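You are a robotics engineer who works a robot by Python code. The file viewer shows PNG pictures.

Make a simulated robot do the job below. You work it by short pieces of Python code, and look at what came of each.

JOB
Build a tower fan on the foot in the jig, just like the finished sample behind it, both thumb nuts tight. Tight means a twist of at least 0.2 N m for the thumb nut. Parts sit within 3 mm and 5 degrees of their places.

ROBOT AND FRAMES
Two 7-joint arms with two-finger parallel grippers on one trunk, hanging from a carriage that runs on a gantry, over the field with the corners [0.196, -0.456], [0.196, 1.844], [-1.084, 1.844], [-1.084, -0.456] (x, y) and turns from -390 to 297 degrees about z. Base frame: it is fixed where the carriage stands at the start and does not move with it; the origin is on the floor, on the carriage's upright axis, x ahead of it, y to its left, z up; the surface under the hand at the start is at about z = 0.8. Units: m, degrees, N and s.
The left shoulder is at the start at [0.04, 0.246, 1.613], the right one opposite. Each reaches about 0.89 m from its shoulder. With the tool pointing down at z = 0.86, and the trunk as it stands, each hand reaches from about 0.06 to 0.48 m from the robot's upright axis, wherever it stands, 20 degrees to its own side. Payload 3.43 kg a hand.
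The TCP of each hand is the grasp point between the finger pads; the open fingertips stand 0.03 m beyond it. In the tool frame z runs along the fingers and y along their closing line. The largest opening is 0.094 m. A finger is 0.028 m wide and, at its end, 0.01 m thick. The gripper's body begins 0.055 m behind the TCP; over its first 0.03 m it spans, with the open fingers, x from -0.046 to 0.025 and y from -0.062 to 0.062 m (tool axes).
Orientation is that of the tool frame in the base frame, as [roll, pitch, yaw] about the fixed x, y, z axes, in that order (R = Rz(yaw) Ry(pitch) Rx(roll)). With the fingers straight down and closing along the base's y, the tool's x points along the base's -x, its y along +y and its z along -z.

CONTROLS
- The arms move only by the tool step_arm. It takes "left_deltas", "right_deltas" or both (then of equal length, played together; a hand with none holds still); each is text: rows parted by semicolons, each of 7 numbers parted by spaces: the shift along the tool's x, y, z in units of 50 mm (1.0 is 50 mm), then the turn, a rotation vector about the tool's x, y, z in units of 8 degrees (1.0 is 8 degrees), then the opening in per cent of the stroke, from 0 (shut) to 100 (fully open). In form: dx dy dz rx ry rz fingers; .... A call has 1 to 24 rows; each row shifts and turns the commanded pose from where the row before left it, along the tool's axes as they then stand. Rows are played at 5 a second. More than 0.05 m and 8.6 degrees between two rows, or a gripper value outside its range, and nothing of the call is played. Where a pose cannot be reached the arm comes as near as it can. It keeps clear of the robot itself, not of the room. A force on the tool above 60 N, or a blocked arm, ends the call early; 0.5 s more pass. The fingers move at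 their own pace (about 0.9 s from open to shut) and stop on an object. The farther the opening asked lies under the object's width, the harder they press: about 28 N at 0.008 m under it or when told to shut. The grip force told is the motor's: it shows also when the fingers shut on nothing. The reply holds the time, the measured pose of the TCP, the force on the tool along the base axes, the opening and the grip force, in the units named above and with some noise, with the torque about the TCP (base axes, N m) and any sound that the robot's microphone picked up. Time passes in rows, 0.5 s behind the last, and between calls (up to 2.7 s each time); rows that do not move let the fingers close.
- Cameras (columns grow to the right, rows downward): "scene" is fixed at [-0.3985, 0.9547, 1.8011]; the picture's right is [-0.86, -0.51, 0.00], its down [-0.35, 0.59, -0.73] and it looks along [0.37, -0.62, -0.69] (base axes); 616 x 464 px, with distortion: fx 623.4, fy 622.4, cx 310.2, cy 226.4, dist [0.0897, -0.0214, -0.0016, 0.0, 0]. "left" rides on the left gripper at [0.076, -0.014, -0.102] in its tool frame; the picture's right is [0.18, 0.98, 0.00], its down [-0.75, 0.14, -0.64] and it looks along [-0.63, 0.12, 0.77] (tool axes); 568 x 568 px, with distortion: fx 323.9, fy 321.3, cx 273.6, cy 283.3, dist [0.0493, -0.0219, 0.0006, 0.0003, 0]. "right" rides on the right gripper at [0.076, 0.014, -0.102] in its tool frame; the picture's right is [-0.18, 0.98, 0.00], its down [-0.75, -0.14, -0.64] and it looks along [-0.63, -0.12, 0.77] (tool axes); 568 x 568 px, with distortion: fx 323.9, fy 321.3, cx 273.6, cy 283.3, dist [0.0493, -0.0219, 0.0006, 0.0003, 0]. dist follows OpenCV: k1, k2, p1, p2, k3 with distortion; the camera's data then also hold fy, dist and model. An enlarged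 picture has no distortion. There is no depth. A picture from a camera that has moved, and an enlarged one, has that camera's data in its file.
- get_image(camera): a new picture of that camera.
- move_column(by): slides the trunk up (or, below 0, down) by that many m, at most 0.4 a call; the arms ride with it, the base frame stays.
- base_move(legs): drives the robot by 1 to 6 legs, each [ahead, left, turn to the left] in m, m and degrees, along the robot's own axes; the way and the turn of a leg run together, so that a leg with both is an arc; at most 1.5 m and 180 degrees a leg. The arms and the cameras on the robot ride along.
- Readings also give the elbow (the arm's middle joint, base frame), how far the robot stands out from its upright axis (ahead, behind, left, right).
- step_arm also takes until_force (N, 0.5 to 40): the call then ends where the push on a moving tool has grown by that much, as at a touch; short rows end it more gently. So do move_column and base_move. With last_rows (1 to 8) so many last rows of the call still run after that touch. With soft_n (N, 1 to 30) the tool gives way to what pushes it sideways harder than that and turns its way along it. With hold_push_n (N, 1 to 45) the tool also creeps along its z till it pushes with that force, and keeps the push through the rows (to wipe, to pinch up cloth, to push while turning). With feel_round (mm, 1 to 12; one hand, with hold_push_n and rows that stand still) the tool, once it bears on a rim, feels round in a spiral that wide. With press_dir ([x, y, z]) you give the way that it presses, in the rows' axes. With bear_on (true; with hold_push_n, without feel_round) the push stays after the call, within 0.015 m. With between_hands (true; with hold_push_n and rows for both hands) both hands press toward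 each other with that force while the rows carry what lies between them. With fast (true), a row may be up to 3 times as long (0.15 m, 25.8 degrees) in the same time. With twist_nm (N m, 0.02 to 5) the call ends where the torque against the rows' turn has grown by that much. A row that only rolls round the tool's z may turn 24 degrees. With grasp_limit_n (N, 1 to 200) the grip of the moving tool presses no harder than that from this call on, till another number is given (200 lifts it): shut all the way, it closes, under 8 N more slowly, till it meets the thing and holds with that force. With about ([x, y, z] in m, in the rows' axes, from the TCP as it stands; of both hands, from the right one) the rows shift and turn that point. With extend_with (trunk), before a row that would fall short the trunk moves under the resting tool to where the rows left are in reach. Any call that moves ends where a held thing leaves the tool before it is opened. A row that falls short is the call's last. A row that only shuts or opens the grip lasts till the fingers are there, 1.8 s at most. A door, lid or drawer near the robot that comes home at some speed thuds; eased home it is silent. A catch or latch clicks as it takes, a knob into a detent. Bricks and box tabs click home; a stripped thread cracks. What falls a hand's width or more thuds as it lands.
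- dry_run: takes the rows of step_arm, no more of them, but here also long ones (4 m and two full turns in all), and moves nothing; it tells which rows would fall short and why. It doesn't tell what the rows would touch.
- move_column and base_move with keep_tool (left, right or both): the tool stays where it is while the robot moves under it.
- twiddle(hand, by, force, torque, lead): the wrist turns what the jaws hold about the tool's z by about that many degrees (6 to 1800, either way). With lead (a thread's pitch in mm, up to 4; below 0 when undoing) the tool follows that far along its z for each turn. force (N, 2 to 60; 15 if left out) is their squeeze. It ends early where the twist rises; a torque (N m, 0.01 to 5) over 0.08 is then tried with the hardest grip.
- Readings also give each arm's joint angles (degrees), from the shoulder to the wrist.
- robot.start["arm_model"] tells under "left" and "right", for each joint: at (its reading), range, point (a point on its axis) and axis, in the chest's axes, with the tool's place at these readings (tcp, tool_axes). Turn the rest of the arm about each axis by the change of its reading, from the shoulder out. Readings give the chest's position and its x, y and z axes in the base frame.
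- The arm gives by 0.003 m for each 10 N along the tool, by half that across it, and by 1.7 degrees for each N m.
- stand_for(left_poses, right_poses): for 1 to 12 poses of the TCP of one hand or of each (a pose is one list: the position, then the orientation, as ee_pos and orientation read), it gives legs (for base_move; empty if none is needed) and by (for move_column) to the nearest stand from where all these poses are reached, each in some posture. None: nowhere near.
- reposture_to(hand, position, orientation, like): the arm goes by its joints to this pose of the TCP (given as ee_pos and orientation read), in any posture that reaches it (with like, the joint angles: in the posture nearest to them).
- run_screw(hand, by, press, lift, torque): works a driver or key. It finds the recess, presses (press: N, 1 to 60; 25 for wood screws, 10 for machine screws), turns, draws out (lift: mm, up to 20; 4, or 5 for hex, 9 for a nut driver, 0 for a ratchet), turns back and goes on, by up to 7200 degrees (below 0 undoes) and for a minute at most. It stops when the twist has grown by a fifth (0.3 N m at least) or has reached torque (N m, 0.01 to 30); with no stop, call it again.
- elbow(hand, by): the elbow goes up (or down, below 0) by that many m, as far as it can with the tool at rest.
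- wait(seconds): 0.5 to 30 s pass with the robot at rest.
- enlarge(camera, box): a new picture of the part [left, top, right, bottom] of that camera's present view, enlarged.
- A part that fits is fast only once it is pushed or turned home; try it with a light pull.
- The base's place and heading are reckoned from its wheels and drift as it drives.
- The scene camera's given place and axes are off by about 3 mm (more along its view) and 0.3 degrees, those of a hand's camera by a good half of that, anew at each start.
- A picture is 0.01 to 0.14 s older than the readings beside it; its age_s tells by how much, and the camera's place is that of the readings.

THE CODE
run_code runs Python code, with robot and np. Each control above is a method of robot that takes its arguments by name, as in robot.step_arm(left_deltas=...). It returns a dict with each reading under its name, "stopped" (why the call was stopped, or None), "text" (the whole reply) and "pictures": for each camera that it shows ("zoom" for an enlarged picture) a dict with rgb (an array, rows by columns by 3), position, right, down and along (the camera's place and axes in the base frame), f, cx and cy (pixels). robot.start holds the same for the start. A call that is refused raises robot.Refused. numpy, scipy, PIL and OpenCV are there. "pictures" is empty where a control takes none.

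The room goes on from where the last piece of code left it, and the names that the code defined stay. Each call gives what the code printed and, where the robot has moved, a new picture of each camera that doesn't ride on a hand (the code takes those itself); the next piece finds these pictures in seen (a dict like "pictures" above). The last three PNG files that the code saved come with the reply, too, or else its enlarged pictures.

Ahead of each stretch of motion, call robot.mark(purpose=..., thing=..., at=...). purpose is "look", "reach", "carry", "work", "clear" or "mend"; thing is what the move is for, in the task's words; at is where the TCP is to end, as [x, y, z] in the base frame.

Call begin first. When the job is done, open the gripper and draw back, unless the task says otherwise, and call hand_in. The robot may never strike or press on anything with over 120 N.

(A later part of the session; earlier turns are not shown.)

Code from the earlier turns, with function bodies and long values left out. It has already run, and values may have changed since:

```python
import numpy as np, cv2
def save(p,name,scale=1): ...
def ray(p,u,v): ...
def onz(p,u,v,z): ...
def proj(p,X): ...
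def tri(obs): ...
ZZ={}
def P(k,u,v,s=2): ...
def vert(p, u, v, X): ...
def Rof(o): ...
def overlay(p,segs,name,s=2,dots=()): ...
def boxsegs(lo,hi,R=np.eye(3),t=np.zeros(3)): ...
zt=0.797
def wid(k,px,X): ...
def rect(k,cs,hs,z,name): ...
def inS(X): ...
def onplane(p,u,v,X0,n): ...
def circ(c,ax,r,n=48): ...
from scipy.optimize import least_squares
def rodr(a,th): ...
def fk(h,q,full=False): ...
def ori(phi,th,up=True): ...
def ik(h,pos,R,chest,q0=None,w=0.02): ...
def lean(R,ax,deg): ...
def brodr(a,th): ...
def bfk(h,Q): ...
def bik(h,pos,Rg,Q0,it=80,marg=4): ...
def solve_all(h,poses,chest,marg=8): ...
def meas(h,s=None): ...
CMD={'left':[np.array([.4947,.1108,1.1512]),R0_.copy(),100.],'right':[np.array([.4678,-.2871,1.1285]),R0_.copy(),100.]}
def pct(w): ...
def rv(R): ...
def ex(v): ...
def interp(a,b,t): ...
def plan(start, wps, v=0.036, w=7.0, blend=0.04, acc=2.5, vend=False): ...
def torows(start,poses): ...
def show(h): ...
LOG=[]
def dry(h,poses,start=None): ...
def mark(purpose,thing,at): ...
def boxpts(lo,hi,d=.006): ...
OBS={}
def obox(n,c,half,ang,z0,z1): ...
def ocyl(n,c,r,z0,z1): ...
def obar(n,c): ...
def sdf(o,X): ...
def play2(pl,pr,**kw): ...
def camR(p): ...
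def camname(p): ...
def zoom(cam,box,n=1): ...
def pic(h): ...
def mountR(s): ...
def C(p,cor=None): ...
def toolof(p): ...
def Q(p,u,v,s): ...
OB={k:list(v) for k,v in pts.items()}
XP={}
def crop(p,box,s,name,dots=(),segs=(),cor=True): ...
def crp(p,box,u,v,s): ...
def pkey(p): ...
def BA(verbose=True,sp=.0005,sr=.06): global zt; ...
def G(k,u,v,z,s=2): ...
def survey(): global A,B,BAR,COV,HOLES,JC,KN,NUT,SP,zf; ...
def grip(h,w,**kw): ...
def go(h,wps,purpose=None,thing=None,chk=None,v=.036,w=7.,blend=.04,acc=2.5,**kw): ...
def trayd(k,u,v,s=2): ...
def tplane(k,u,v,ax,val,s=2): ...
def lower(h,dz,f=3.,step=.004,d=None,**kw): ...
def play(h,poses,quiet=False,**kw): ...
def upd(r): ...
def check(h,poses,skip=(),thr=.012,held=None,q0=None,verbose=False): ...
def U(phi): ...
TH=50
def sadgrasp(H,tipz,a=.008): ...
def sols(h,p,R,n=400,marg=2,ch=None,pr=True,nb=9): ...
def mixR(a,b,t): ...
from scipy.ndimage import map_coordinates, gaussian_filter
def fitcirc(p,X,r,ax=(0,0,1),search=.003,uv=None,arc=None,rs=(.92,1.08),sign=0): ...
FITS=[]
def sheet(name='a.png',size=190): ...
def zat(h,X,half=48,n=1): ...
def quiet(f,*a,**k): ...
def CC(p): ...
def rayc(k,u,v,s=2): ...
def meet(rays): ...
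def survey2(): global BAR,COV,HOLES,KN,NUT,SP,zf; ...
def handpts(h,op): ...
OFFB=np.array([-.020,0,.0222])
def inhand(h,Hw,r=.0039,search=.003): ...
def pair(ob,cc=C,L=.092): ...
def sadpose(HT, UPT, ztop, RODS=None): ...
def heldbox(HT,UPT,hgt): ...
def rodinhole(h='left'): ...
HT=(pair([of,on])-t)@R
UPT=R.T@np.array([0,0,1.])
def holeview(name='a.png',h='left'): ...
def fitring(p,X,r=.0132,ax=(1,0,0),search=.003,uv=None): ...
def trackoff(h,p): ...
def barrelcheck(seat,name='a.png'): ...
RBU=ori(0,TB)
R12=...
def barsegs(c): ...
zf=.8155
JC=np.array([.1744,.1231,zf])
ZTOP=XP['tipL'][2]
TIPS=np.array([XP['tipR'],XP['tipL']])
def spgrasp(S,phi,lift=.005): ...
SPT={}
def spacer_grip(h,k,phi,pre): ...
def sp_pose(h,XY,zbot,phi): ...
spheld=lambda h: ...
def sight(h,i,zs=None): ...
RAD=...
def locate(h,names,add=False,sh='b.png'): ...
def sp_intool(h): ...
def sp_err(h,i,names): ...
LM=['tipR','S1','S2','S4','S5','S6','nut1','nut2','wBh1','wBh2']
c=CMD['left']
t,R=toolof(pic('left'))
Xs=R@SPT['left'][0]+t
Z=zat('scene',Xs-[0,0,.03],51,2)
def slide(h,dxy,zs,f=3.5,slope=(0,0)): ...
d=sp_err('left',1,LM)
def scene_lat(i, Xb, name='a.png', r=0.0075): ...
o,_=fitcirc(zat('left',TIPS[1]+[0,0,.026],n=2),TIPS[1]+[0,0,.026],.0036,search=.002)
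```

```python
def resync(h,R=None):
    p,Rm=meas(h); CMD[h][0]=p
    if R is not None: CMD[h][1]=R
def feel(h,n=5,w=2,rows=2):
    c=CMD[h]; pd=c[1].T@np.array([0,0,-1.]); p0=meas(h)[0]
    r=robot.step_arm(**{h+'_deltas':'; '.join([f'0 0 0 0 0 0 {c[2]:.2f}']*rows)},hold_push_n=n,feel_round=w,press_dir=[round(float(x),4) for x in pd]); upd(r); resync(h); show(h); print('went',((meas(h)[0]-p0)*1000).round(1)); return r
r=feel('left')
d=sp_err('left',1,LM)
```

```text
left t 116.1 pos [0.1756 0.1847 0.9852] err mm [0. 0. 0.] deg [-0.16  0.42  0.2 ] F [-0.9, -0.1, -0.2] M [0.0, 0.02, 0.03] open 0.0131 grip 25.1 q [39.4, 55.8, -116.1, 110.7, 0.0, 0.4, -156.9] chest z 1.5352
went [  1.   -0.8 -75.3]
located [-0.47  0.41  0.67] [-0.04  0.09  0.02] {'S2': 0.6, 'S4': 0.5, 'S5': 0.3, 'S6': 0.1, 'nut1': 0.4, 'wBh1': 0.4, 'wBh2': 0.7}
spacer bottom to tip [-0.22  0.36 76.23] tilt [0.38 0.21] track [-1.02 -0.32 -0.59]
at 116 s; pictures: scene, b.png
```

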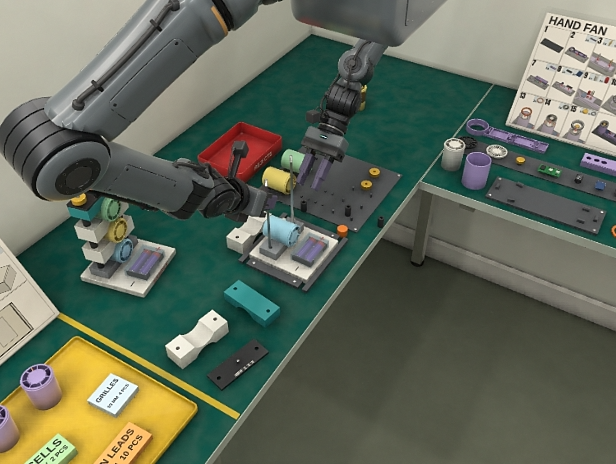

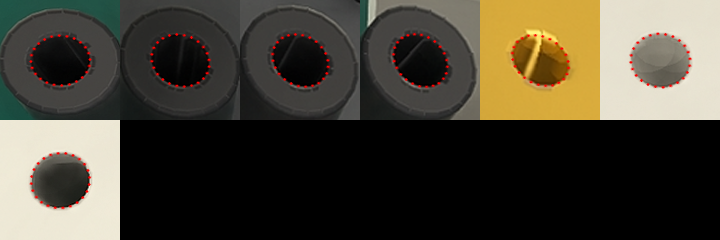

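```python
print(LOG[-1].split('\n')[-3:])
r=slide('left',(0,.0002),(.006,.02,.04,.06,.08,.098,.105,.109,.112,.1145,.1165,.1185),f=5)
t,R=toolof(pic('left')); print('bottom z',(t+R@(SPT['left'][0]-SPT['left'][1]*.026)))
Z=zat('scene',JC+[0,.03,.04],51,1); save(Z,'a.png',1.5)
```

```text
['stands out: [0.273, 0.094, 0.59, 0.547]', 'chest position: [-0.0005, 0.0795, 1.5352]', 'chest axes: [[1.0, 0.0001, -0.0001], [-0.0001, 1.0, 0.0], [0.0001, 0.0, 1.0]]']
>> stopped in row 12 (left hand): the force on the tool changed by as much as was asked; the commanded pose now lies on the row's line, as far along as the tool got
left t 121.8 pos [0.1738 0.1853 0.8703] err mm [-1.8  0.4  0. ] deg [-0.16  0.42  0.2 ] F [-0.9, 0.3, -0.2] M [0.01, 0.03, -0.01] open 0.0131 grip 25.5 q [29.9, 42.1, -114.5, 84.7, 5.6, 11.5, -156.9] chest z 1.5351
went [   0.     0.2 -114.9]
bottom z [0.1744 0.1695 0.8373]
at 122 s; pictures: scene, a.png
```

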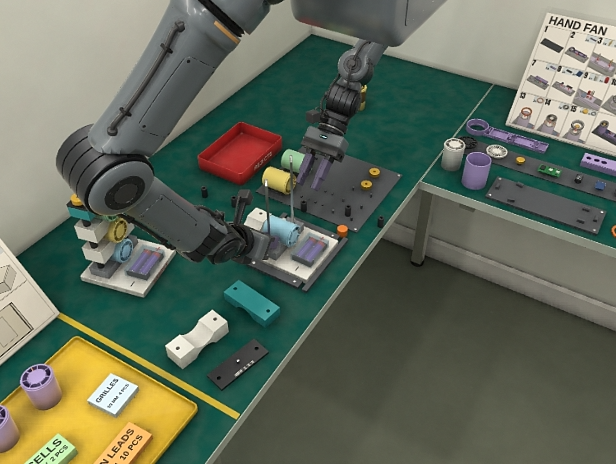

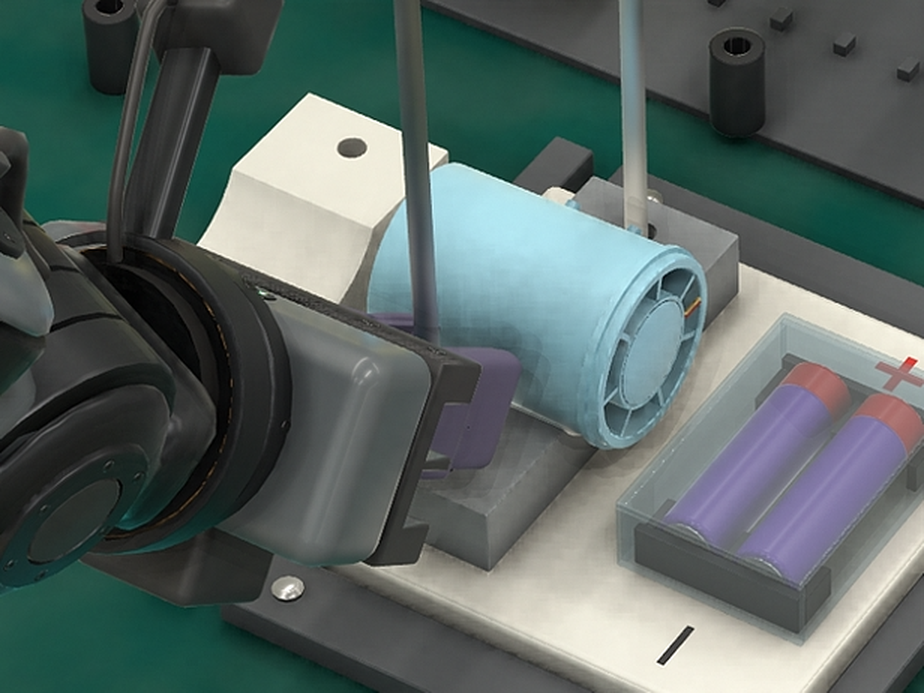

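```python
ocyl('spL0',TIPS[1],.0075,zf+.02,zf+.046)
HB_=np.array([XP['wBh1'],XP['wBh2']]); gp,gphi=sadgrasp(HB_,zt+.0125); print(gp,gphi)
c=CMD['left']; c0=[c[0],c[1],pct(.024)]
pl=plan(c0,[(c[0]+[0,.04,.022],None,None,.02),(gp+[-.02,.025,.06],ori(gphi,TH),pct(.05),.03),(gp+[0,0,.045],ori(gphi,TH),pct(.056))],v=.03)
q=check('left',pl,thr=.015); txt=dry('left',pl); print(txt); q=check('left',plan(pl[-1],[(gp,None,pct(.054))]),q0=q,thr=.02)
if 'every row' in txt:
    mark('clear','spacer',c[0]+[0,.04,.022]); grip('left',.024)
    mark('reach','white saddle',gp); play('left',pl)
    pc=spacer_grip('right','S4',90,R12); save(pc,'a.png',1.4); sheet('b.png',300)
    hp,hR=sp_pose('right',TIPS[0],ZTOP+.016,90); c=CMD['right']; off=trackoff('right',pc); print(off*1000)
    pr=plan(c,[(c[0]+[0,0,.06],None,None,.04),(hp+[0,-.05,.0],hR,None,.04),(hp+[0,-.005,.03],hR,None,.012),(hp,hR,None)])
    check('right',pr,held=spheld('right'),thr=.025); print(dry('right',pr))
```

```text
[0.2553 0.1863 0.8429] -90.04197087390912
check left 7 rows; ik err 0.0 margin 14 j 7 dq 3 q end [  37.   41. -112.   82.   -1.   14. -153.] ; near: tip-spL0 3@0, tip-T0 7@0, tip-rodL 8@0, fing-rodL 11@0, tip-B0 12@0
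every row is in reach
check left 4 rows; ik err 0.0 margin 19 j 7 dq 5 q end [  33.   35. -112.   70.    1.   20. -153.] ; near: tip-foot 3@3, tip-whiteB 5@3, fing-whiteB 5@3, tip-jig 5@3, tip-B0 10@1, tip-table 13@3, fing-foot 14@3, fing-T0 17@3
left t 122.7 pos [0.1738 0.1853 0.8703] err mm [-1.8  0.4  0. ] deg [-0.16  0.42  0.2 ] F [0.3, -0.5, -0.4] M [0.02, 0.01, 0.01] open 0.0241 grip 0.0 q [29.9, 42.1, -114.5, 84.6, 5.6, 11.5, -156.9] chest z 1.5352
left t 124.9 pos [0.2542 0.1878 0.8882] err mm [-1.1  1.5  0.3] deg [0.1  0.26 0.44] F [-0.4, 0.2, 0.5] M [-0.04, -0.03, 0.02] open 0.0591 grip 0.1 q [36.9, 41.5, -111.9, 82.7, -1.0, 14.2, -152.7] chest z 1.5352
track [ 1.2102 -2.3103  0.8982]
right t 127.3 pos [ 0.1934 -0.0174  0.8375] err mm [ 0.7 -1.  -0.2] deg [-0.1   0.19  0.03] F [-0.1, -0.2, 0.0] M [0.0, 0.01, 0.01] open 0.014 grip 24.1 q [21.4, 37.5, -99.3, 74.2, -4.7, 15.3, -164.3] chest z 1.5357
in hand [ 2.7752 -0.2529 16.743 ] bore 7.167261978836792 moved [ 0.0064 -0.2243  0.    ]
[ 1.5048 -2.1462  0.5303]
check right 12 rows; ik err 0.0 margin 8 j 7 dq 8 q end [  31.   52.  -96.  126.  -14.  -19. -152.] ; near: held-table 10@0, held-mat 10@0, tip-table 14@0, tip-mat 14@0, held-rodR 17@11, rail-yellow 20@0, tip-rodR 21@11, held-jig 23@0
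every row is in reach
at 127 s; pictures: scene, a.png, b.png
```

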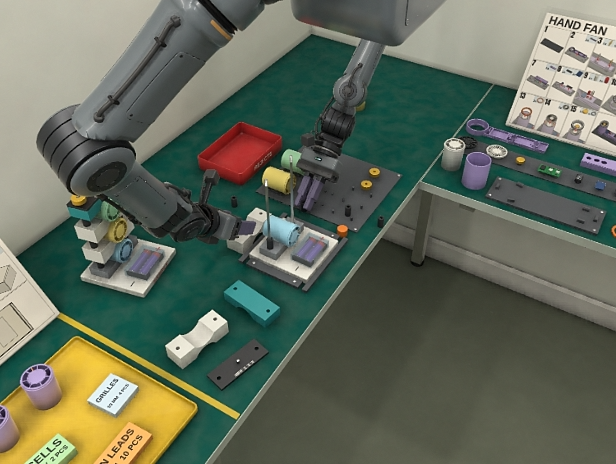

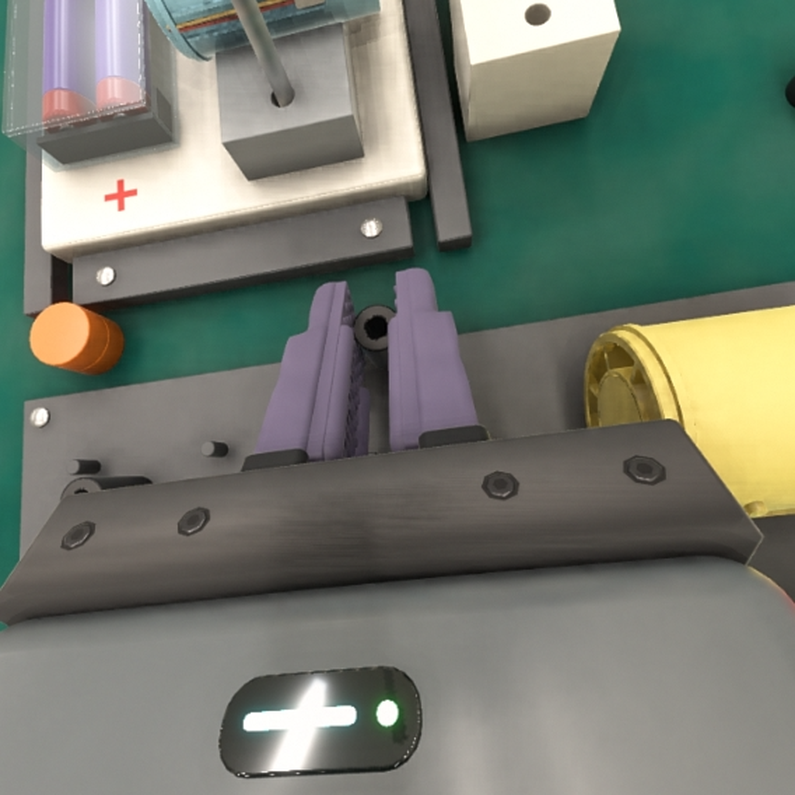

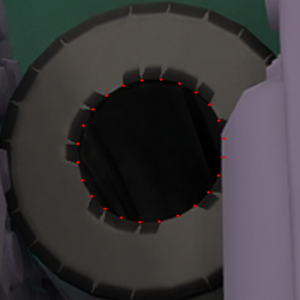

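```python
hp=hp-off
pr=plan(c,[(c[0]+[0,0,.06],None,None,.04),(hp+[0,-.05,.0],hR,None,.04),(hp+[0,-.003,.035],hR,None,.012),(hp,hR,None)])
mark('carry','spacer',sp_pose('right',TIPS[0],zf+.02,90)[0]); play('right',pr)
R13=pic('right'); overlay(C(R13),[circ(XP[k],[0,0,1],.004) for k in RAD],'c.png',1.6)
LMR=['tipL','S1','S2','S5','S6','th1','th2','wAh1','ph1','wBh1']
d=sp_err('right',0,LMR)
e,n=scene_lat(0,TIPS[0]-d)
```

```text
right t 130.1 pos [0.174  0.0622 1.0788] err mm [ 1.2 -2.6  2.1] deg [-0.11 -0.09  0.03] F [0.4, 0.5, 1.0] M [0.03, 0.03, 0.02] open 0.014 grip 24.7 q [31.3, 52.1, -96.7, 126.3, -14.2, -19.8, -151.9] chest z 1.5356
located [-0.09 -0.85 -1.07] [0.09 0.15 0.08] {'tipL': 0.4, 'S1': 0.6, 'S2': 1.2, 'S5': 7.0, 'S6': 7.3, 'th1': 0.9, 'th2': 0.5, 'wAh1': 0.1, 'ph1': 0.5, 'wBh1': 0.7}
spacer bottom to tip [ -0.28  -0.17 -16.61] tilt [ 0.08 -0.01] track [ 1.85 -1.97  1.16]
scene: rim [ 0.59 -0.41 16.61] side dir [-0.84 -0.55  0.  ] side error (tip - rim) 0.27 predicted 0.33
at 130 s; pictures: scene, c.png, b.png, a.png
```

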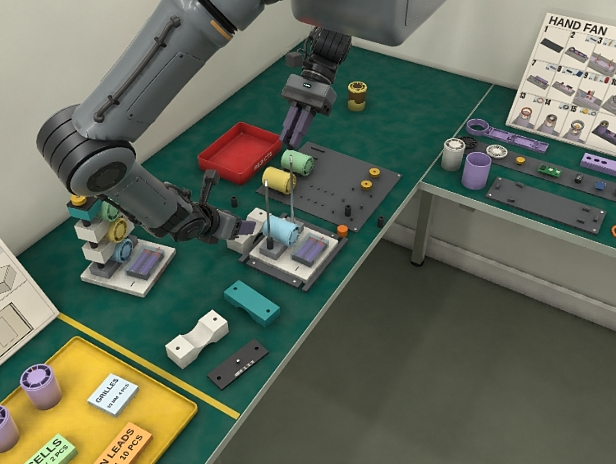

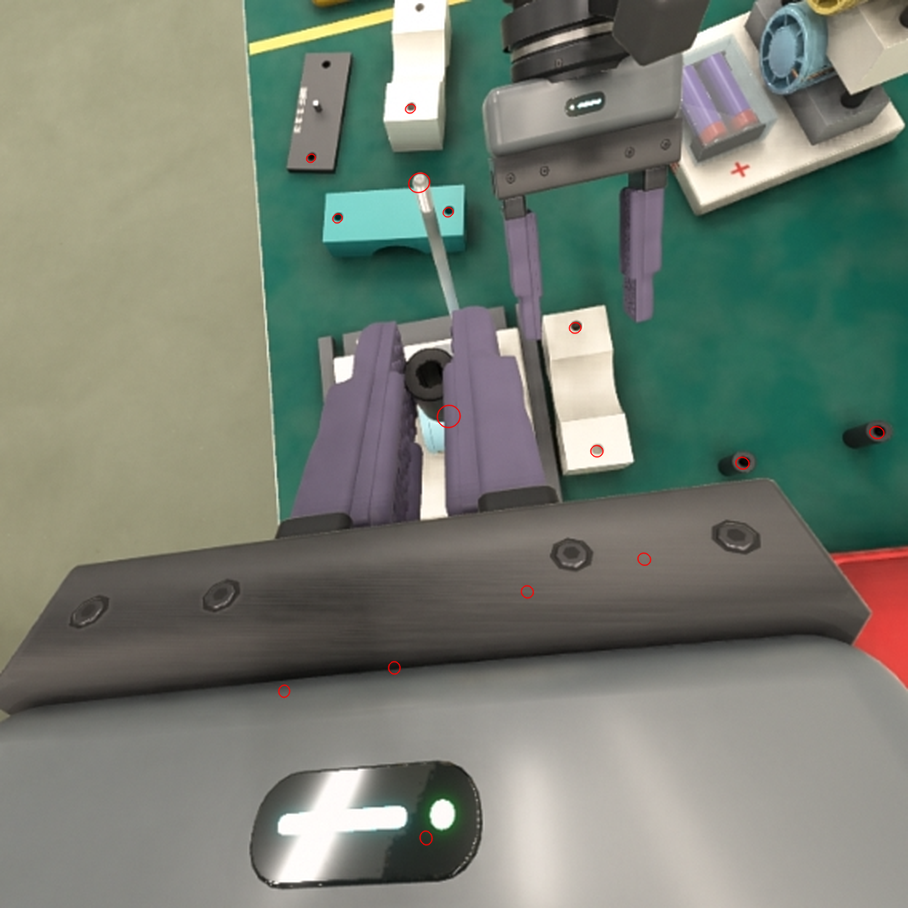

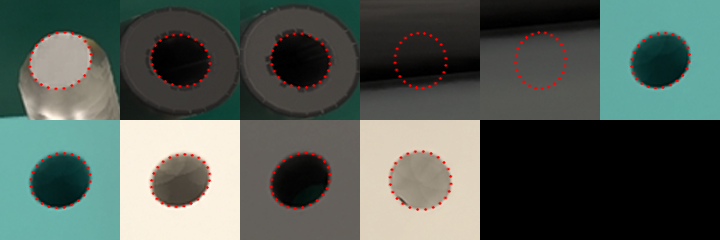

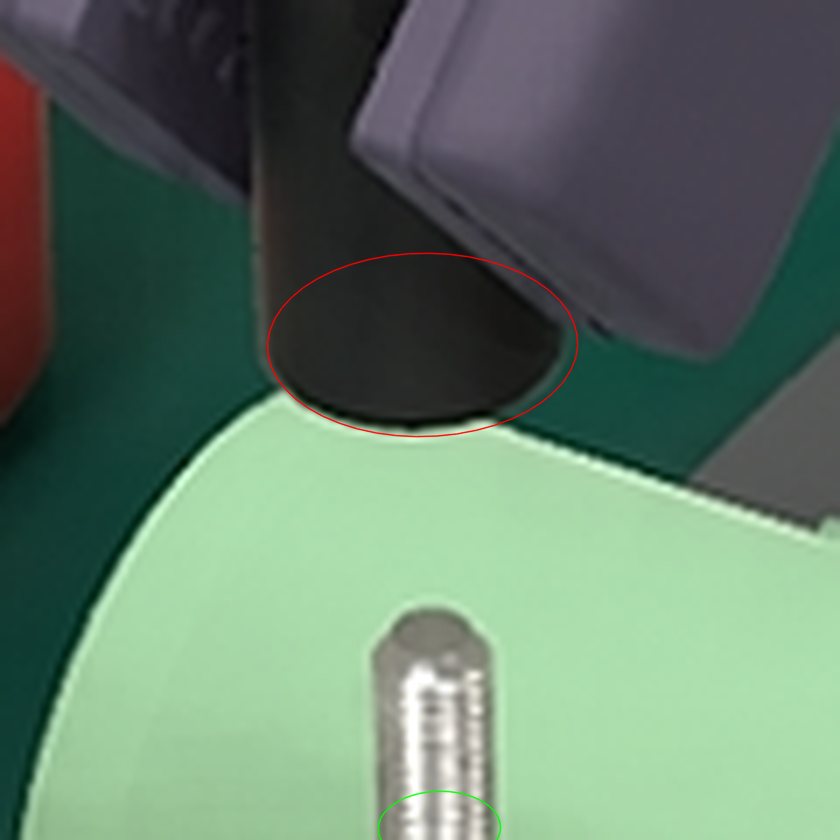

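```python
LMR=['tipL','S1','S2','th1','th2','wAh1','ph1','wBh1','wBh2']
d=sp_err('right',0,LMR); dd=d+n*(.00065-d@n); print(dd*1000)
r=slide('right',dd[:2],(.003,.008,.013,.016,.019,.023,.027,.030,.033,.037,.045),f=3.5)
d=sp_err('right',0,LMR)
```

```text
located [-0.18 -0.68 -1.21] [0.08 0.15 0.06] {'tipL': 0.7, 'S1': 0.2, 'S2': 0.6, 'th1': 0.6, 'th2': 0.4, 'wAh1': 0.1, 'ph1': 0.2, 'wBh1': 1.3, 'wBh2': 0.6}
spacer bottom to tip [ -0.2   -0.34 -16.48] tilt [ 0.09 -0.  ] track [ 1.77 -1.81  1.03]
[ -0.4516  -0.4973 -16.4786]
right t 132.8 pos [0.1739 0.062  1.0333] err mm [ 1.5 -2.3  1.6] deg [-0.01 -0.16 -0.05] F [2.4, 1.3, 1.2] M [-0.01, -0.07, -0.05] open 0.014 grip 24.2 q [28.3, 49.4, -97.6, 118.5, -10.8, -15.6, -156.2] chest z 1.5356
went [ -0.5  -0.5 -45. ]
located [ 0.31 -0.2  -1.1 ] [ 0.09  0.05 -0.01] {'tipL': 0.5, 'S2': 0.6, 'th1': 0.6, 'th2': 0.8, 'wAh1': 0.2, 'ph1': 0.3, 'wBh1': 1.1, 'wBh2': 0.4}
spacer bottom to tip [ 0.72  0.33 27.91] tilt [ 0.   -0.16] track [ 1.23 -2.07  1.6 ]
at 133 s; pictures: scene, b.png
```

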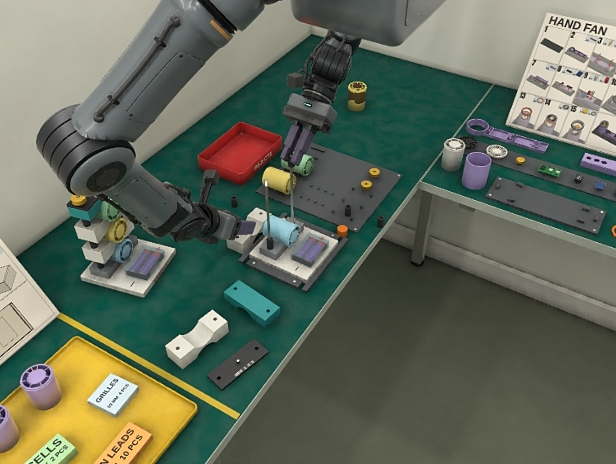

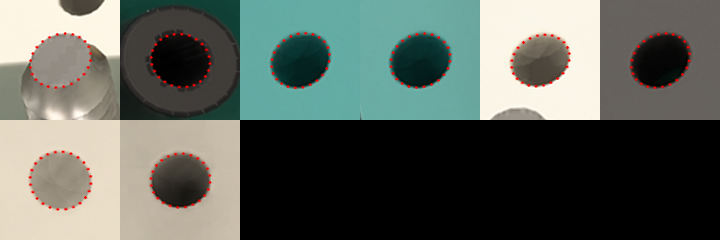

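```python
def zsched(D):
    z=[.005]+list(np.arange(.018,D-.018,.02))+[D-.014,D-.009,D-.0055,D-.0025,D,D+.002,D+.004]; return z
r=slide('right',(.0009,.0005),zsched(.1632),f=6)
t,R=toolof(pic('right')); print('bottom',(t+R@(SPT['right'][0]-SPT['right'][1]*.026)))
Z=zat('scene',JC+[0,-.02,.04],51,1); save(Z,'a.png',1.5)
```

```text
>> stopped in row 15 (right hand): the force on the tool changed by as much as was asked; the commanded pose now lies on the row's line, as far along as the tool got
right t 140.6 pos [0.1737 0.0633 0.8697] err mm [ 0.4 -1.5 -0. ] deg [-0.11 -0.03  0.11] F [-0.5, -0.2, 0.1] M [0.0, -0.02, 0.0] open 0.014 grip 23.8 q [21.0, 33.7, -99.5, 82.9, -4.1, 2.9, -163.0] chest z 1.5356
went [   0.9    0.5 -162. ]
bottom [0.1744 0.0787 0.8359]
at 141 s; pictures: scene, a.png
```

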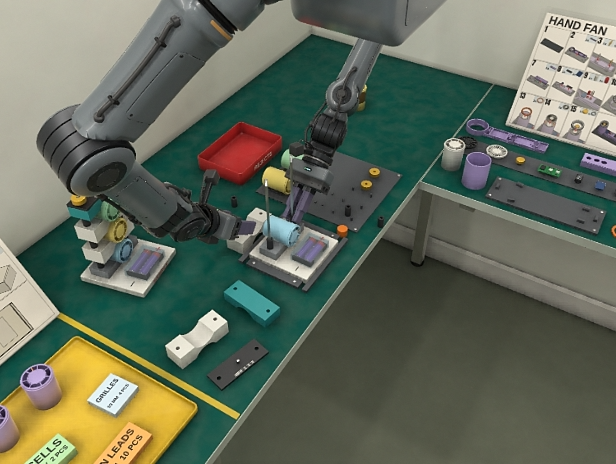

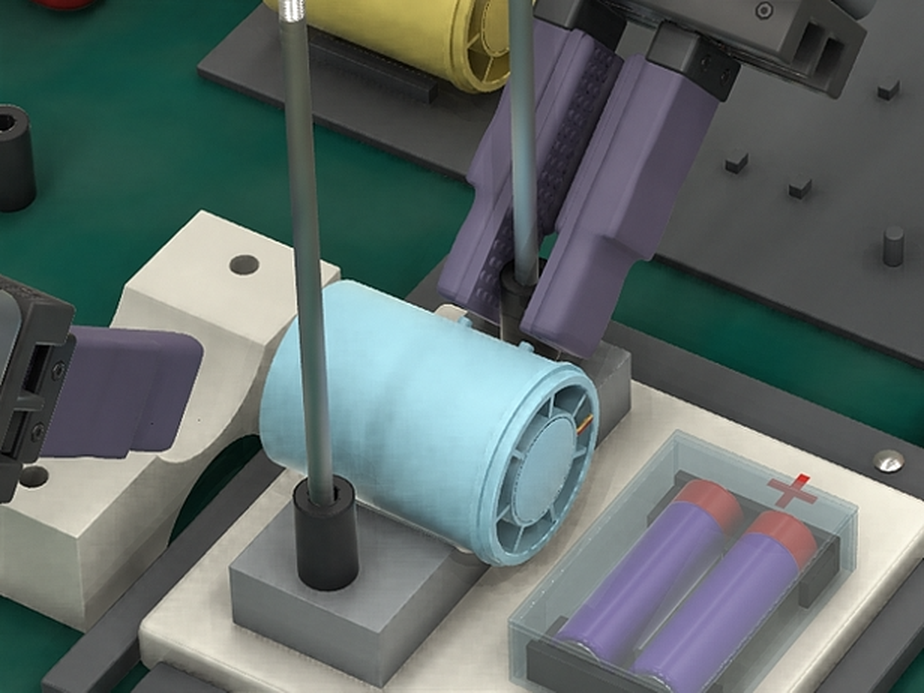

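```python
ocyl('spR0',TIPS[0],.0075,zf+.02,zf+.046)
Xy=XP['greenhub']+(XP['greenhub']-XP['bluehub'])*[0,1,0]; o,r_=fitring(ZZ['barrels'],Xy,r=.0137,search=.002); FITS.clear(); YH=onz(C(o[0]),o[1],o[2],XP['greenhub'][2]); print(Xy,YH,r_,XP['bluehub'],XP['greenhub'])
obar('yellow',YH+[.0335,0,0]); obar('green',XP['greenhub']+[.0335,0,0])
yb=YH+[.0338,0,0]+OFFB
c=CMD['right']; c0=[c[0],c[1],pct(.025)]
pr=plan(c0,[(c[0]+[0,-.045,.025],None,None,.02),([.215,-.03,.935],ori(45,43),pct(.05),.05),(yb+[-.01,0,.06],RBU,pct(.064))],w=8)
q=check('right',pr,thr=.015); txt=dry('right',pr); print(txt)
if 'every row' in txt:
    mark('clear','spacer',c[0]+[0,-.045,.025]); grip('right',.025)
    mark('reach','yellow fan barrel',yb); play('right',pr)
    R14=pic('right'); overlay(C(R14),barsegs(YH+[.0338,0,0]),'a.png',1.6)
    t,R=locate('left',['wBh1','wBh2','S1','S2'],sh=None); off=t-CMD['left'][0]; print('off',off*1000,np.degrees(rv(R@CMD['left'][1].T)))
    gR=ex(-rv(R@CMD['left'][1].T)*[0,0,1])@ori(gphi,TH)
    go('left',[(gp-off,gR,pct(.054))],'reach','white saddle',v=.02,acc=2,quiet=True); grip('left',.034); del OBS['whiteB']
    def sad_inhand(h,H):
        global HT,UPT,HOB
        p,HOB,rr=inhand(h,H); t,R=toolof(p); Hn=pair(HOB); HT=(Hn-t)@R; UPT=R.T@np.array([0,0,1.]); print('holes',rr,((Hn-H)*1000).round(2).tolist(),'in tool',(HT*1000).round(2).tolist()); return p
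    L15=sad_inhand('left',HB_); sheet('b.png',200); save(L15,'c.png',1.4)
```

```text
[ 0.2552 -0.0422  0.8312] [ 0.2587 -0.0434  0.8312] 0.013957747096707919 [ 0.2549 -0.2119  0.8314] [ 0.2552 -0.127   0.8312]
check right 16 rows; ik err 0.0 margin 9 j 7 dq 5 q end [  -3.   31.  -79.   96.   53.  -44. -143.] ; near: tip-spR0 4@0, tip-T0 7@0, tip-rodR 8@0, tip-B0 9@0, fing-rodR 10@0
every row is in reach
right t 141.3 pos [0.1737 0.0633 0.8697] err mm [ 0.4 -1.5 -0. ] deg [-0.11 -0.03  0.11] F [-0.1, -0.6, 0.3] M [0.02, -0.03, 0.0] open 0.025 grip 0.0 q [21.0, 33.7, -99.5, 82.9, -4.1, 2.9, -163.0] chest z 1.5356
right t 145.4 pos [ 0.2629 -0.0453  0.9136] err mm [ 0.4 -1.9  0.2] deg [ 0.   0.3 -0. ] F [-0.6, -0.1, 0.5] M [0.01, 0.0, 0.02] open 0.0643 grip 0.0 q [-2.7, 31.2, -79.1, 95.9, 51.9, -44.5, -143.1] chest z 1.5356
located [-0.29 -0.89  0.45] [-0.05  0.02 -0.06] {'wBh1': 1.0, 'wBh2': 0.7, 'S2': 1.3}
off [-1.2016  0.2568 -0.167 ] [0.1667 0.3693 0.4841]
left t 148.1 pos [0.2544 0.1888 0.8435] err mm [-2.1  2.7  0.5] deg [-0.1   0.45  0.19] F [-2.2, 1.7, 4.4] M [-0.06, 0.03, -0.03] open 0.0437 grip 25.9 q [33.3, 35.1, -111.6, 70.0, 0.5, 20.4, -153.0] chest z 1.5356
holes [np.float64(7.6), np.float64(7.92)] [[-1.83, 0.44, 0.12], [-1.06, 0.2, -0.06]] in tool [[57.71, 0.37, 84.51], [-1.23, 0.17, 13.87]]
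at 148 s; pictures: scene, a.png, b.png, c.png
```

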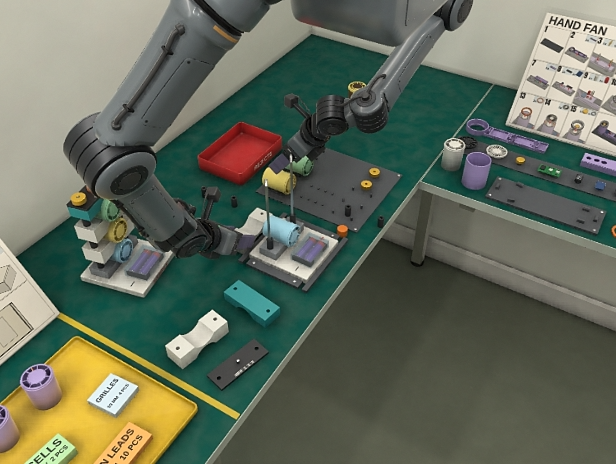

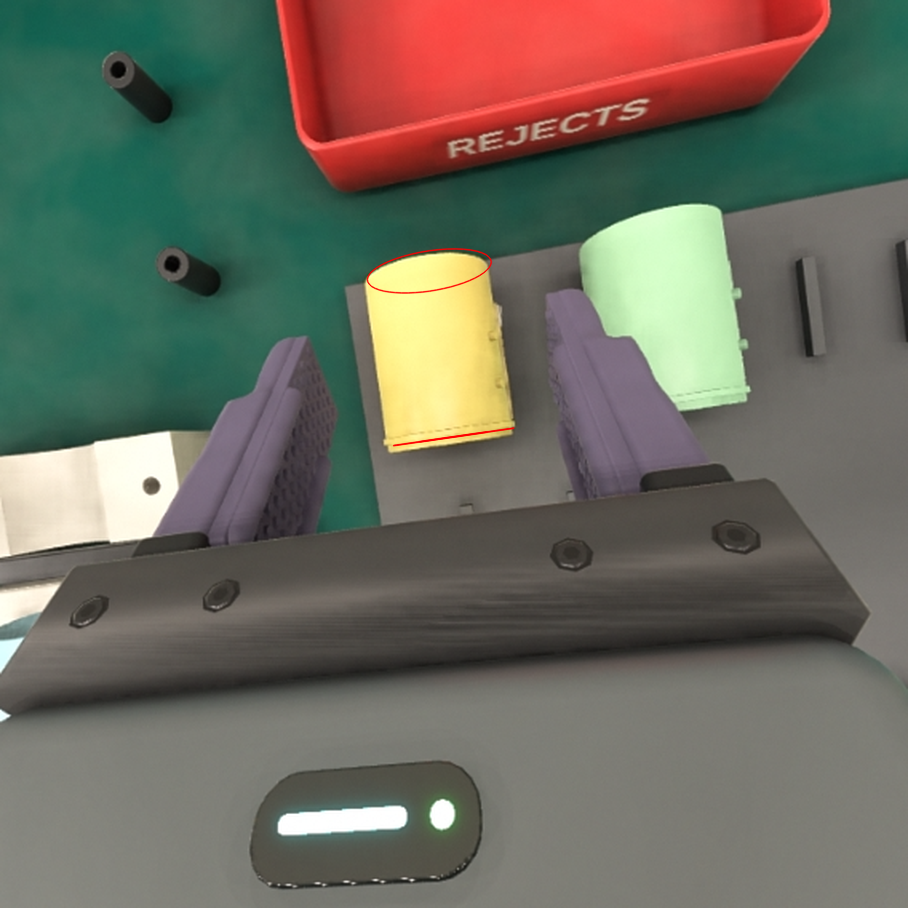

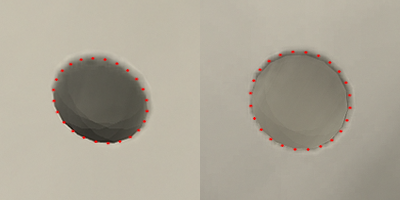

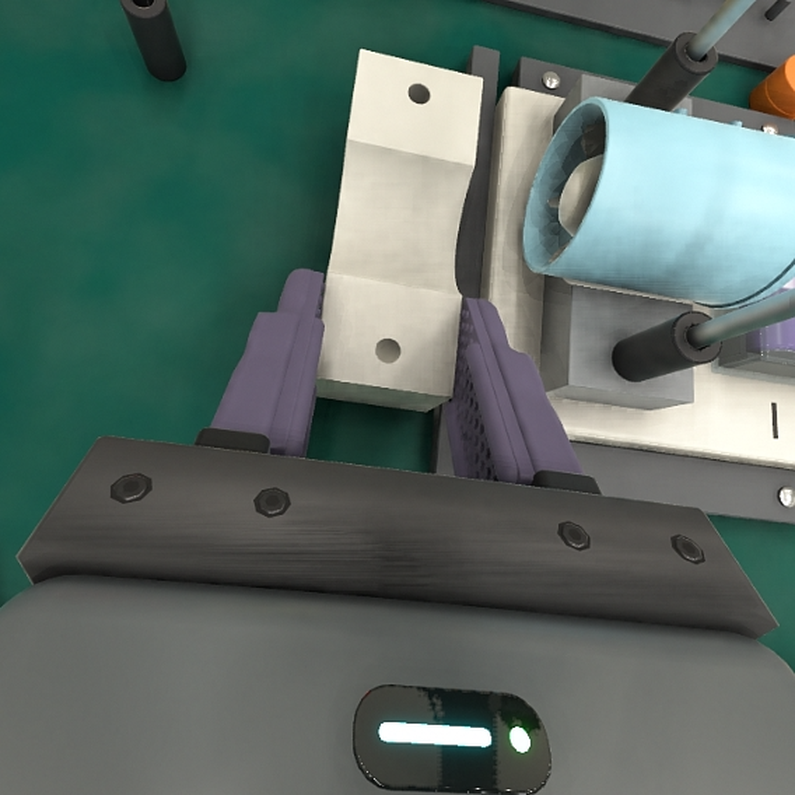

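```python
YH=Xy.copy(); obar('yellow',YH+[.0335,0,0])
RODS=TIPS.copy()
def sad_carry(hgt,via,thing,zseat,offp,offr,hover=.016):
    tp,tR=sadpose(HT,UPT,ZTOP+hgt+hover); tp=tp-offp; tR=ex(-np.radians(offr))@tR; c=CMD['left']
    pl=plan(c,[(c[0]+[0,0,.07],None,None,.04),(tp+via,tR,None,.05),(tp+[0,.002,.03],tR,None,.012),(tp,tR,None)])
    check('left',pl,held=heldbox(HT,UPT,hgt),thr=.02); txt=dry('left',pl); print(txt)
    if 'every row' in txt: mark('carry',thing,sadpose(HT,UPT,zseat+hgt)[0]); play('left',pl)
def sad_err(hgt,names,sc_=True):
    global HT
    t,R=locate('left',names,sh=None); Hw=HT@R.T+t; p,ob,rr=inhand('left',HT@toolof(pic('left'))[1].T+toolof(pic('left'))[0],search=.002)
    rays=[trayd(*o,1) for o in ob]; Hn=np.array([o+d*((HT[i]-o)@UPT)/(d@UPT) for i,(o,d) in enumerate(rays)]); print('in-hand change',((Hn-HT)*1000).round(2).tolist(),'spacing',np.linalg.norm(Hn[0]-Hn[1]).round(4))
    Hw=HT@R.T+t; up=R@UPT; Hb=Hw-up*hgt; E=TIPS-Hb; print('hole bottoms to tips',(E*1000).round(2).tolist(),'tilt',np.degrees(up[:2]).round(2),'track',((t-CMD['left'][0])*1000).round(2),np.degrees(rv(R@CMD['left'][1].T)).round(2))
    if sc_:
        Z=zat('scene',Hw[0],51,3); o,_=fitcirc(Z,Hw[0],.0039,search=.002); X=onz(C(Z),o[1],o[2],Hw[0,2]); n=np.cross(TIPS[0]-Z['position'],[0,0,1.]); n/=np.linalg.norm(n); print('scene far hole minus located',((X-Hw[0])*1000).round(2),'side',round((X-Hw[0])@n*1000,2),n.round(2))
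    sheet('b.png',200); return E
sad_carry(.034,[.06,.02,.0],'white saddle',zf+.046,np.array([-.0012,0,0]),np.array([-.1,.4,.25]))
L16=pic('left'); overlay(C(L16),[circ(XP[k],[0,0,1],.004) for k in RAD],'a.png',1.6)
E=sad_err(.034,['S1','S2','S6','nut2'])
```

```text
check left 12 rows; ik err 0.0 margin 10 j 4 dq 9 q end [  47.   66. -115.  130.   -8.   -8. -154.] ; near: held-jig 5@0, held-table 6@0, tip-jig 12@0, tip-foot 15@0, held-rodR 16@11, held-rodL 17@11, held-foot 19@0, tip-table 20@0
every row is in reach
left t 150.9 pos [0.176  0.1774 1.0859] err mm [ 0.5 -1.8 -0.5] deg [0.15 0.41 0.43] F [0.5, -0.6, -0.4] M [0.04, 0.02, 0.02] open 0.0433 grip 26.4 q [46.2, 65.8, -113.5, 129.9, -8.1, -8.5, -153.1] chest z 1.5356
located [-0.65  0.09 -0.46] [0.04 0.05 0.04] {'S1': 0.6, 'S2': 0.9, 'S6': 1.0, 'nut2': 3.4}
in-hand change [[0.01, 0.0, 0.01], [0.05, -0.04, 0.06]] spacing 0.0919
hole bottoms to tips [[-2.34, 3.46, -15.98], [-1.79, 3.55, -16.48]] tilt [ 0.12 -0.3 ] track [ 0.62 -3.73  0.53] [0.2  0.52 0.59]
scene far hole minus located [-0.05  0.99  0.  ] side -0.5 [-0.84 -0.55  0.  ]
at 151 s; pictures: scene, a.png, b.png
```

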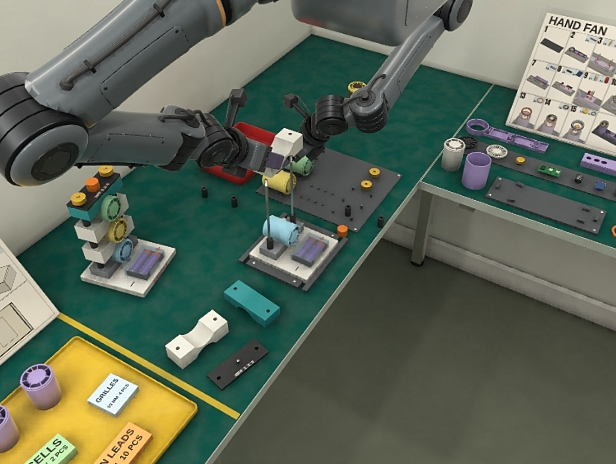

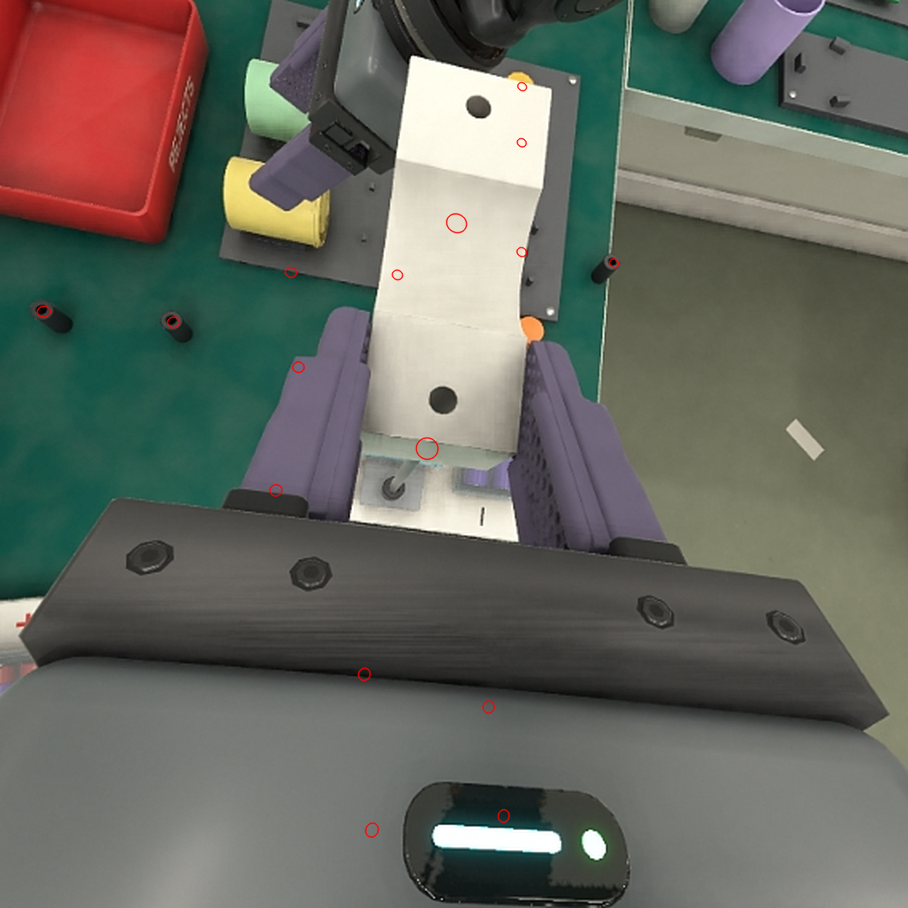

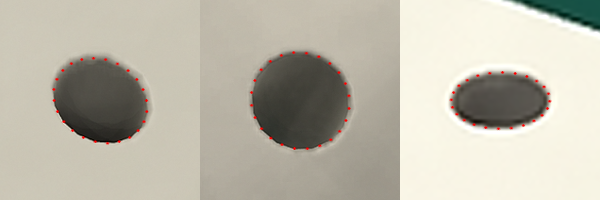

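```python
def rodline(h,i,z0,z1,search=.002):
    Xm=np.r_[TIPS[i][:2],(z0+z1)/2]; Z=zat(h,Xm,48 if h!='scene' else 51,2); q=C(Z); n=np.cross(Xm-q['position'],[0,0,1.]); n/=np.linalg.norm(n)
    zs=np.linspace(z0,z1,40); A_=np.c_[np.tile(TIPS[i][:2],(40,1)),zs]; ss=np.arange(-.0035-search,.0035+search,.00005); im=[gaussian_filter(Z['rgb'][...,k].astype(float),.8) for k in range(3)]
    Uv=proj(q,(A_[None]+ss[:,None,None]*n).reshape(-1,3)); V=np.stack([map_coordinates(m,[Uv[:,1],Uv[:,0]],order=1,mode='nearest').reshape(len(ss),40) for m in im],2)
    g=np.sqrt(np.linalg.norm(np.gradient(V,axis=0),axis=2)).mean(1); best=max(((g[a]+g[a+w],a,w) for w in range(112,124) for a in range(len(ss)-w)))
    s=(ss[best[1]]+ss[best[1]+best[2]])/2; X=Xm+s*n; c=proj(q,X)[0]
    FITS.append((Z,c,proj(q,np.vstack([A_+(s+e*best[2]*.000025)*n for e in(-1,1)])),np.linalg.norm(proj(q,X+.006*n)[0]-c))); return (Z,*c),Xm,n
def locate(h,names,add=False,sh='b.png',rods=(),held=()):
    p=pic(h); q=C(p); obs=[]
    for k in names:
        u,v=proj(q,XP[k])[0]
        if 8<u<560 and 8<v<560: obs.append((k,fitcirc(zat(h,XP[k],n=2),XP[k],RAD[k],search=.002)[0]))
    Rc=camR(q); cr=lambda o:Rc.T@ray(C(o[0]),o[1],o[2])[1]; D=np.array([cr(o) for k,o in obs]); X=np.array([XP[k] for k,o in obs])
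    rl=[rodline(h,*r) for r in rods]; rl=[(cr(o),Xm) for o,Xm,n in rl]; t,R=toolof(p); hl=[]
    for Xt,r_ in held:
        Xw=R@Xt+t; Z=zat('scene',Xw,51,3); o,_=fitcirc(Z,Xw,r_,search=.003); hl.append((Xw,*ray(C(Z),o[1],o[2])))
    def f(x):
        E=ex(x[3:]); o=q['position']+x[:3]; V=(X-o)@(E@Rc); r=list((np.cross(V,D)/(.00005+.0005*np.linalg.norm(V,axis=1))[:,None]).ravel())
        for d,Xm in rl: n=np.cross(E@Rc@d,[0,0,1.]); r.append((Xm-o)@n/np.linalg.norm(n)/.00015)
        for Xw,so,sd in hl: r+=list(np.cross(o+E@(Xw-q['position'])-so,sd)/.0002)
        return np.r_[r,x[:3]/.0009,x[3:]/np.radians(.09)]
    s=least_squares(f,np.zeros(6),x_scale=.001,loss='cauchy',f_scale=2.5); x=s.x; n=3*len(obs)
    print('located',(x[:3]*1000).round(2),np.degrees(x[3:]).round(2),{k:round(float(r),1) for (k,o),r in zip(obs,np.linalg.norm(s.fun[:n].reshape(-1,3),axis=1))},s.fun[n:-6].round(1))
    if sh: sheet(sh,150)
    else: FITS.clear()
    E=ex(x[3:]); return q['position']+x[:3]+E@(t-q['position']),E@R
RAD['scr3']=.0035
def sad_err(hgt,names,rods):
    t,R=locate('left',names,rods=rods,held=[(HT[0],.0039)]); Hw=HT@R.T+t; up=R@UPT; E=TIPS-(Hw-up*hgt)
    print('hole bottoms to tips',(E*1000).round(2).tolist(),'tilt',np.degrees(up[:2]).round(2),'track',((t-CMD['left'][0])*1000).round(2),np.degrees(rv(R@CMD['left'][1].T)).round(2)); return E,up
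E,up=sad_err(.034,['S1','S2','S6','scr3'],[(1,.875,.93)])
```

```text
located [-0.66  1.2  -0.8 ] [-0.1   0.05  0.02] {'S1': 0.9, 'S2': 0.6, 'S6': 0.3, 'scr3': 1.4} [ 0.7  0.8 -0.   0.7]
hole bottoms to tips [[-2.28, 2.78, -15.98], [-1.76, 2.87, -16.24]] tilt [ 0.13 -0.15] track [ 0.6  -2.94  0.27] [0.05 0.53 0.58]
at 151 s; pictures: b.png
```

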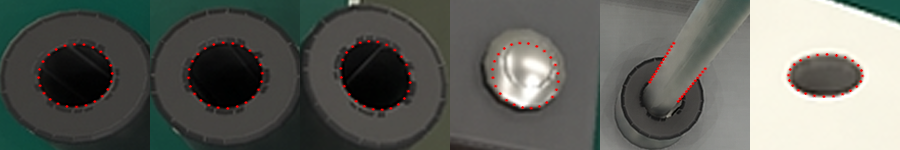

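```python
def sad_move(E,up,hgt,zs,f=None,gain=1.,level=True):
    c=CMD['left']; p0,Rc=c[0].copy(),c[1].copy(); w=np.r_[(np.cross(up,[0,0,1.])[:2] if level else np.zeros(2)),(E[0,0]-E[1,0])/.092]*gain
    piv=p0+Rc@(HT.mean(0)-UPT*hgt); Em=ex(w); sh=np.r_[E.mean(0)[:2]*gain,0]
    ps=[(piv+Em@(p0-piv)+sh-[0,0,z],Em@Rc,c[2]) for z in zs]
    r=play('left',ps,**({'until_force':f} if f else {})); print('went',((CMD['left'][0]-p0)*1000).round(1)); return r
r=sad_move(E,up,.034,(.002,.006,.010,.012))
E,up=sad_err(.034,['S1','S2','S6'],[(1,.875,.93)])
```

```text
left t 152.2 pos [0.1733 0.1808 1.075 ] err mm [-0.4 -1.4  0.7] deg [-0.09  0.34  0.28] F [-0.9, 0.0, -0.7] M [0.04, -0.02, -0.02] open 0.0433 grip 26.9 q [44.9, 65.3, -113.9, 127.6, -7.0, -6.5, -155.0] chest z 1.5356
went [ -1.8   2.9 -12.1]
located [ 1.53 -0.2   0.48] [ 0.    0.07 -0.03] {'S1': 0.7, 'S2': 0.9, 'S6': 1.0} [ 0.3 -0.5 -1.   0.7]
hole bottoms to tips [[0.72, -2.2, -3.78], [0.4, -2.12, -3.57]] tilt [-0.09  0.14] track [ 0.17 -0.67 -0.31] [-0.09  0.44  0.37]
at 152 s; pictures: scene, b.png
```

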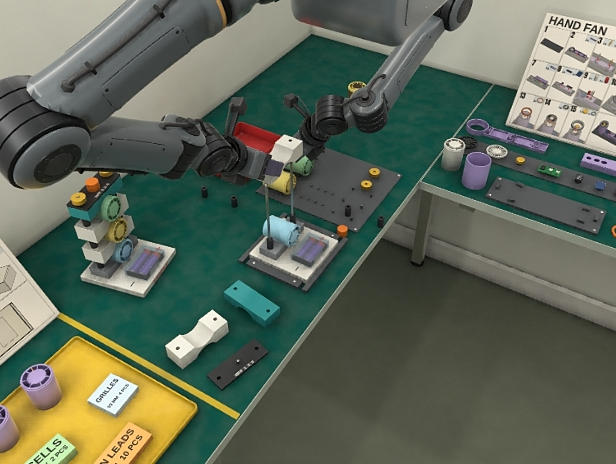

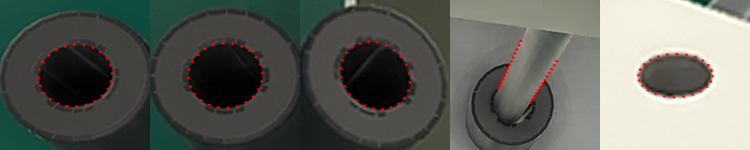

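```python
r=sad_move(E,up,.034,(.0008,.0015),gain=.85,level=False)
E,up=sad_err(.034,['S1','S2','S6'],[(1,.875,.93)])
```

```text
left t 152.8 pos [0.1738 0.18   1.0722] err mm [-0.2 -0.3 -0.6] deg [0.01 0.34 0.22] F [0.6, 0.1, 0.0] M [0.03, -0.02, 0.0] open 0.0433 grip 26.6 q [44.8, 64.9, -113.8, 127.5, -6.9, -6.9, -154.9] chest z 1.5356
went [ 0.3 -1.8 -1.5]
located [-0.5  -0.85 -0.39] [-0.11  0.02 -0.  ] {'S1': 0.6, 'S2': 0.4, 'S6': 0.5} [0.2 0.3 0.  0.2]
hole bottoms to tips [[0.72, -0.17, -2.94], [0.4, -0.08, -2.63]] tilt [-0.13  0.21] track [-0.18 -0.82  0.25] [-0.15  0.4   0.21]
at 153 s; pictures: scene, b.png
```

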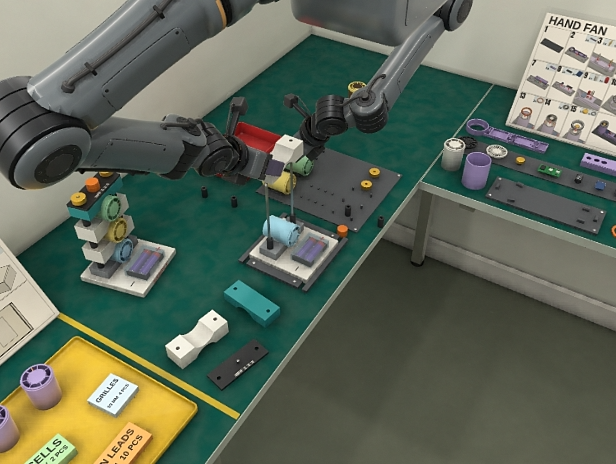

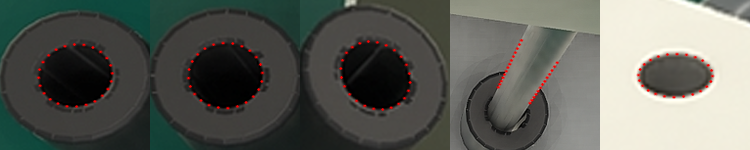

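```python
r=sad_move(E,up,.034,(.001,.003,.005,.008,.011),f=2.5,gain=.7,level=False)
E,up=sad_err(.034,['S1','S2','S6'],[(1,.875,.92)])
```

```text
left t 154.2 pos [0.1743 0.1827 1.0617] err mm [ 0.   2.5 -0.1] deg [0.01 0.34 0.58] F [0.1, -0.2, -0.9] M [0.0, 0.0, -0.02] open 0.0433 grip 26.3 q [43.5, 63.7, -113.8, 125.5, -5.6, -6.3, -155.4] chest z 1.5356
went [  0.3  -0.1 -11. ]
located [ 1.29  0.21 -0.57] [ 0.02  0.05 -0.02] {'S1': 0.4, 'S2': 0.8, 'S6': 0.4} [-0.1 -0.1 -0.5  0.5]
hole bottoms to tips [[-0.69, 0.22, 8.73], [-0.2, 0.31, 9.05]] tilt [-0.15  0.21] track [ 0.06 -1.12 -0.44] [-0.16  0.38  0.57]
at 154 s; pictures: scene, b.png
```

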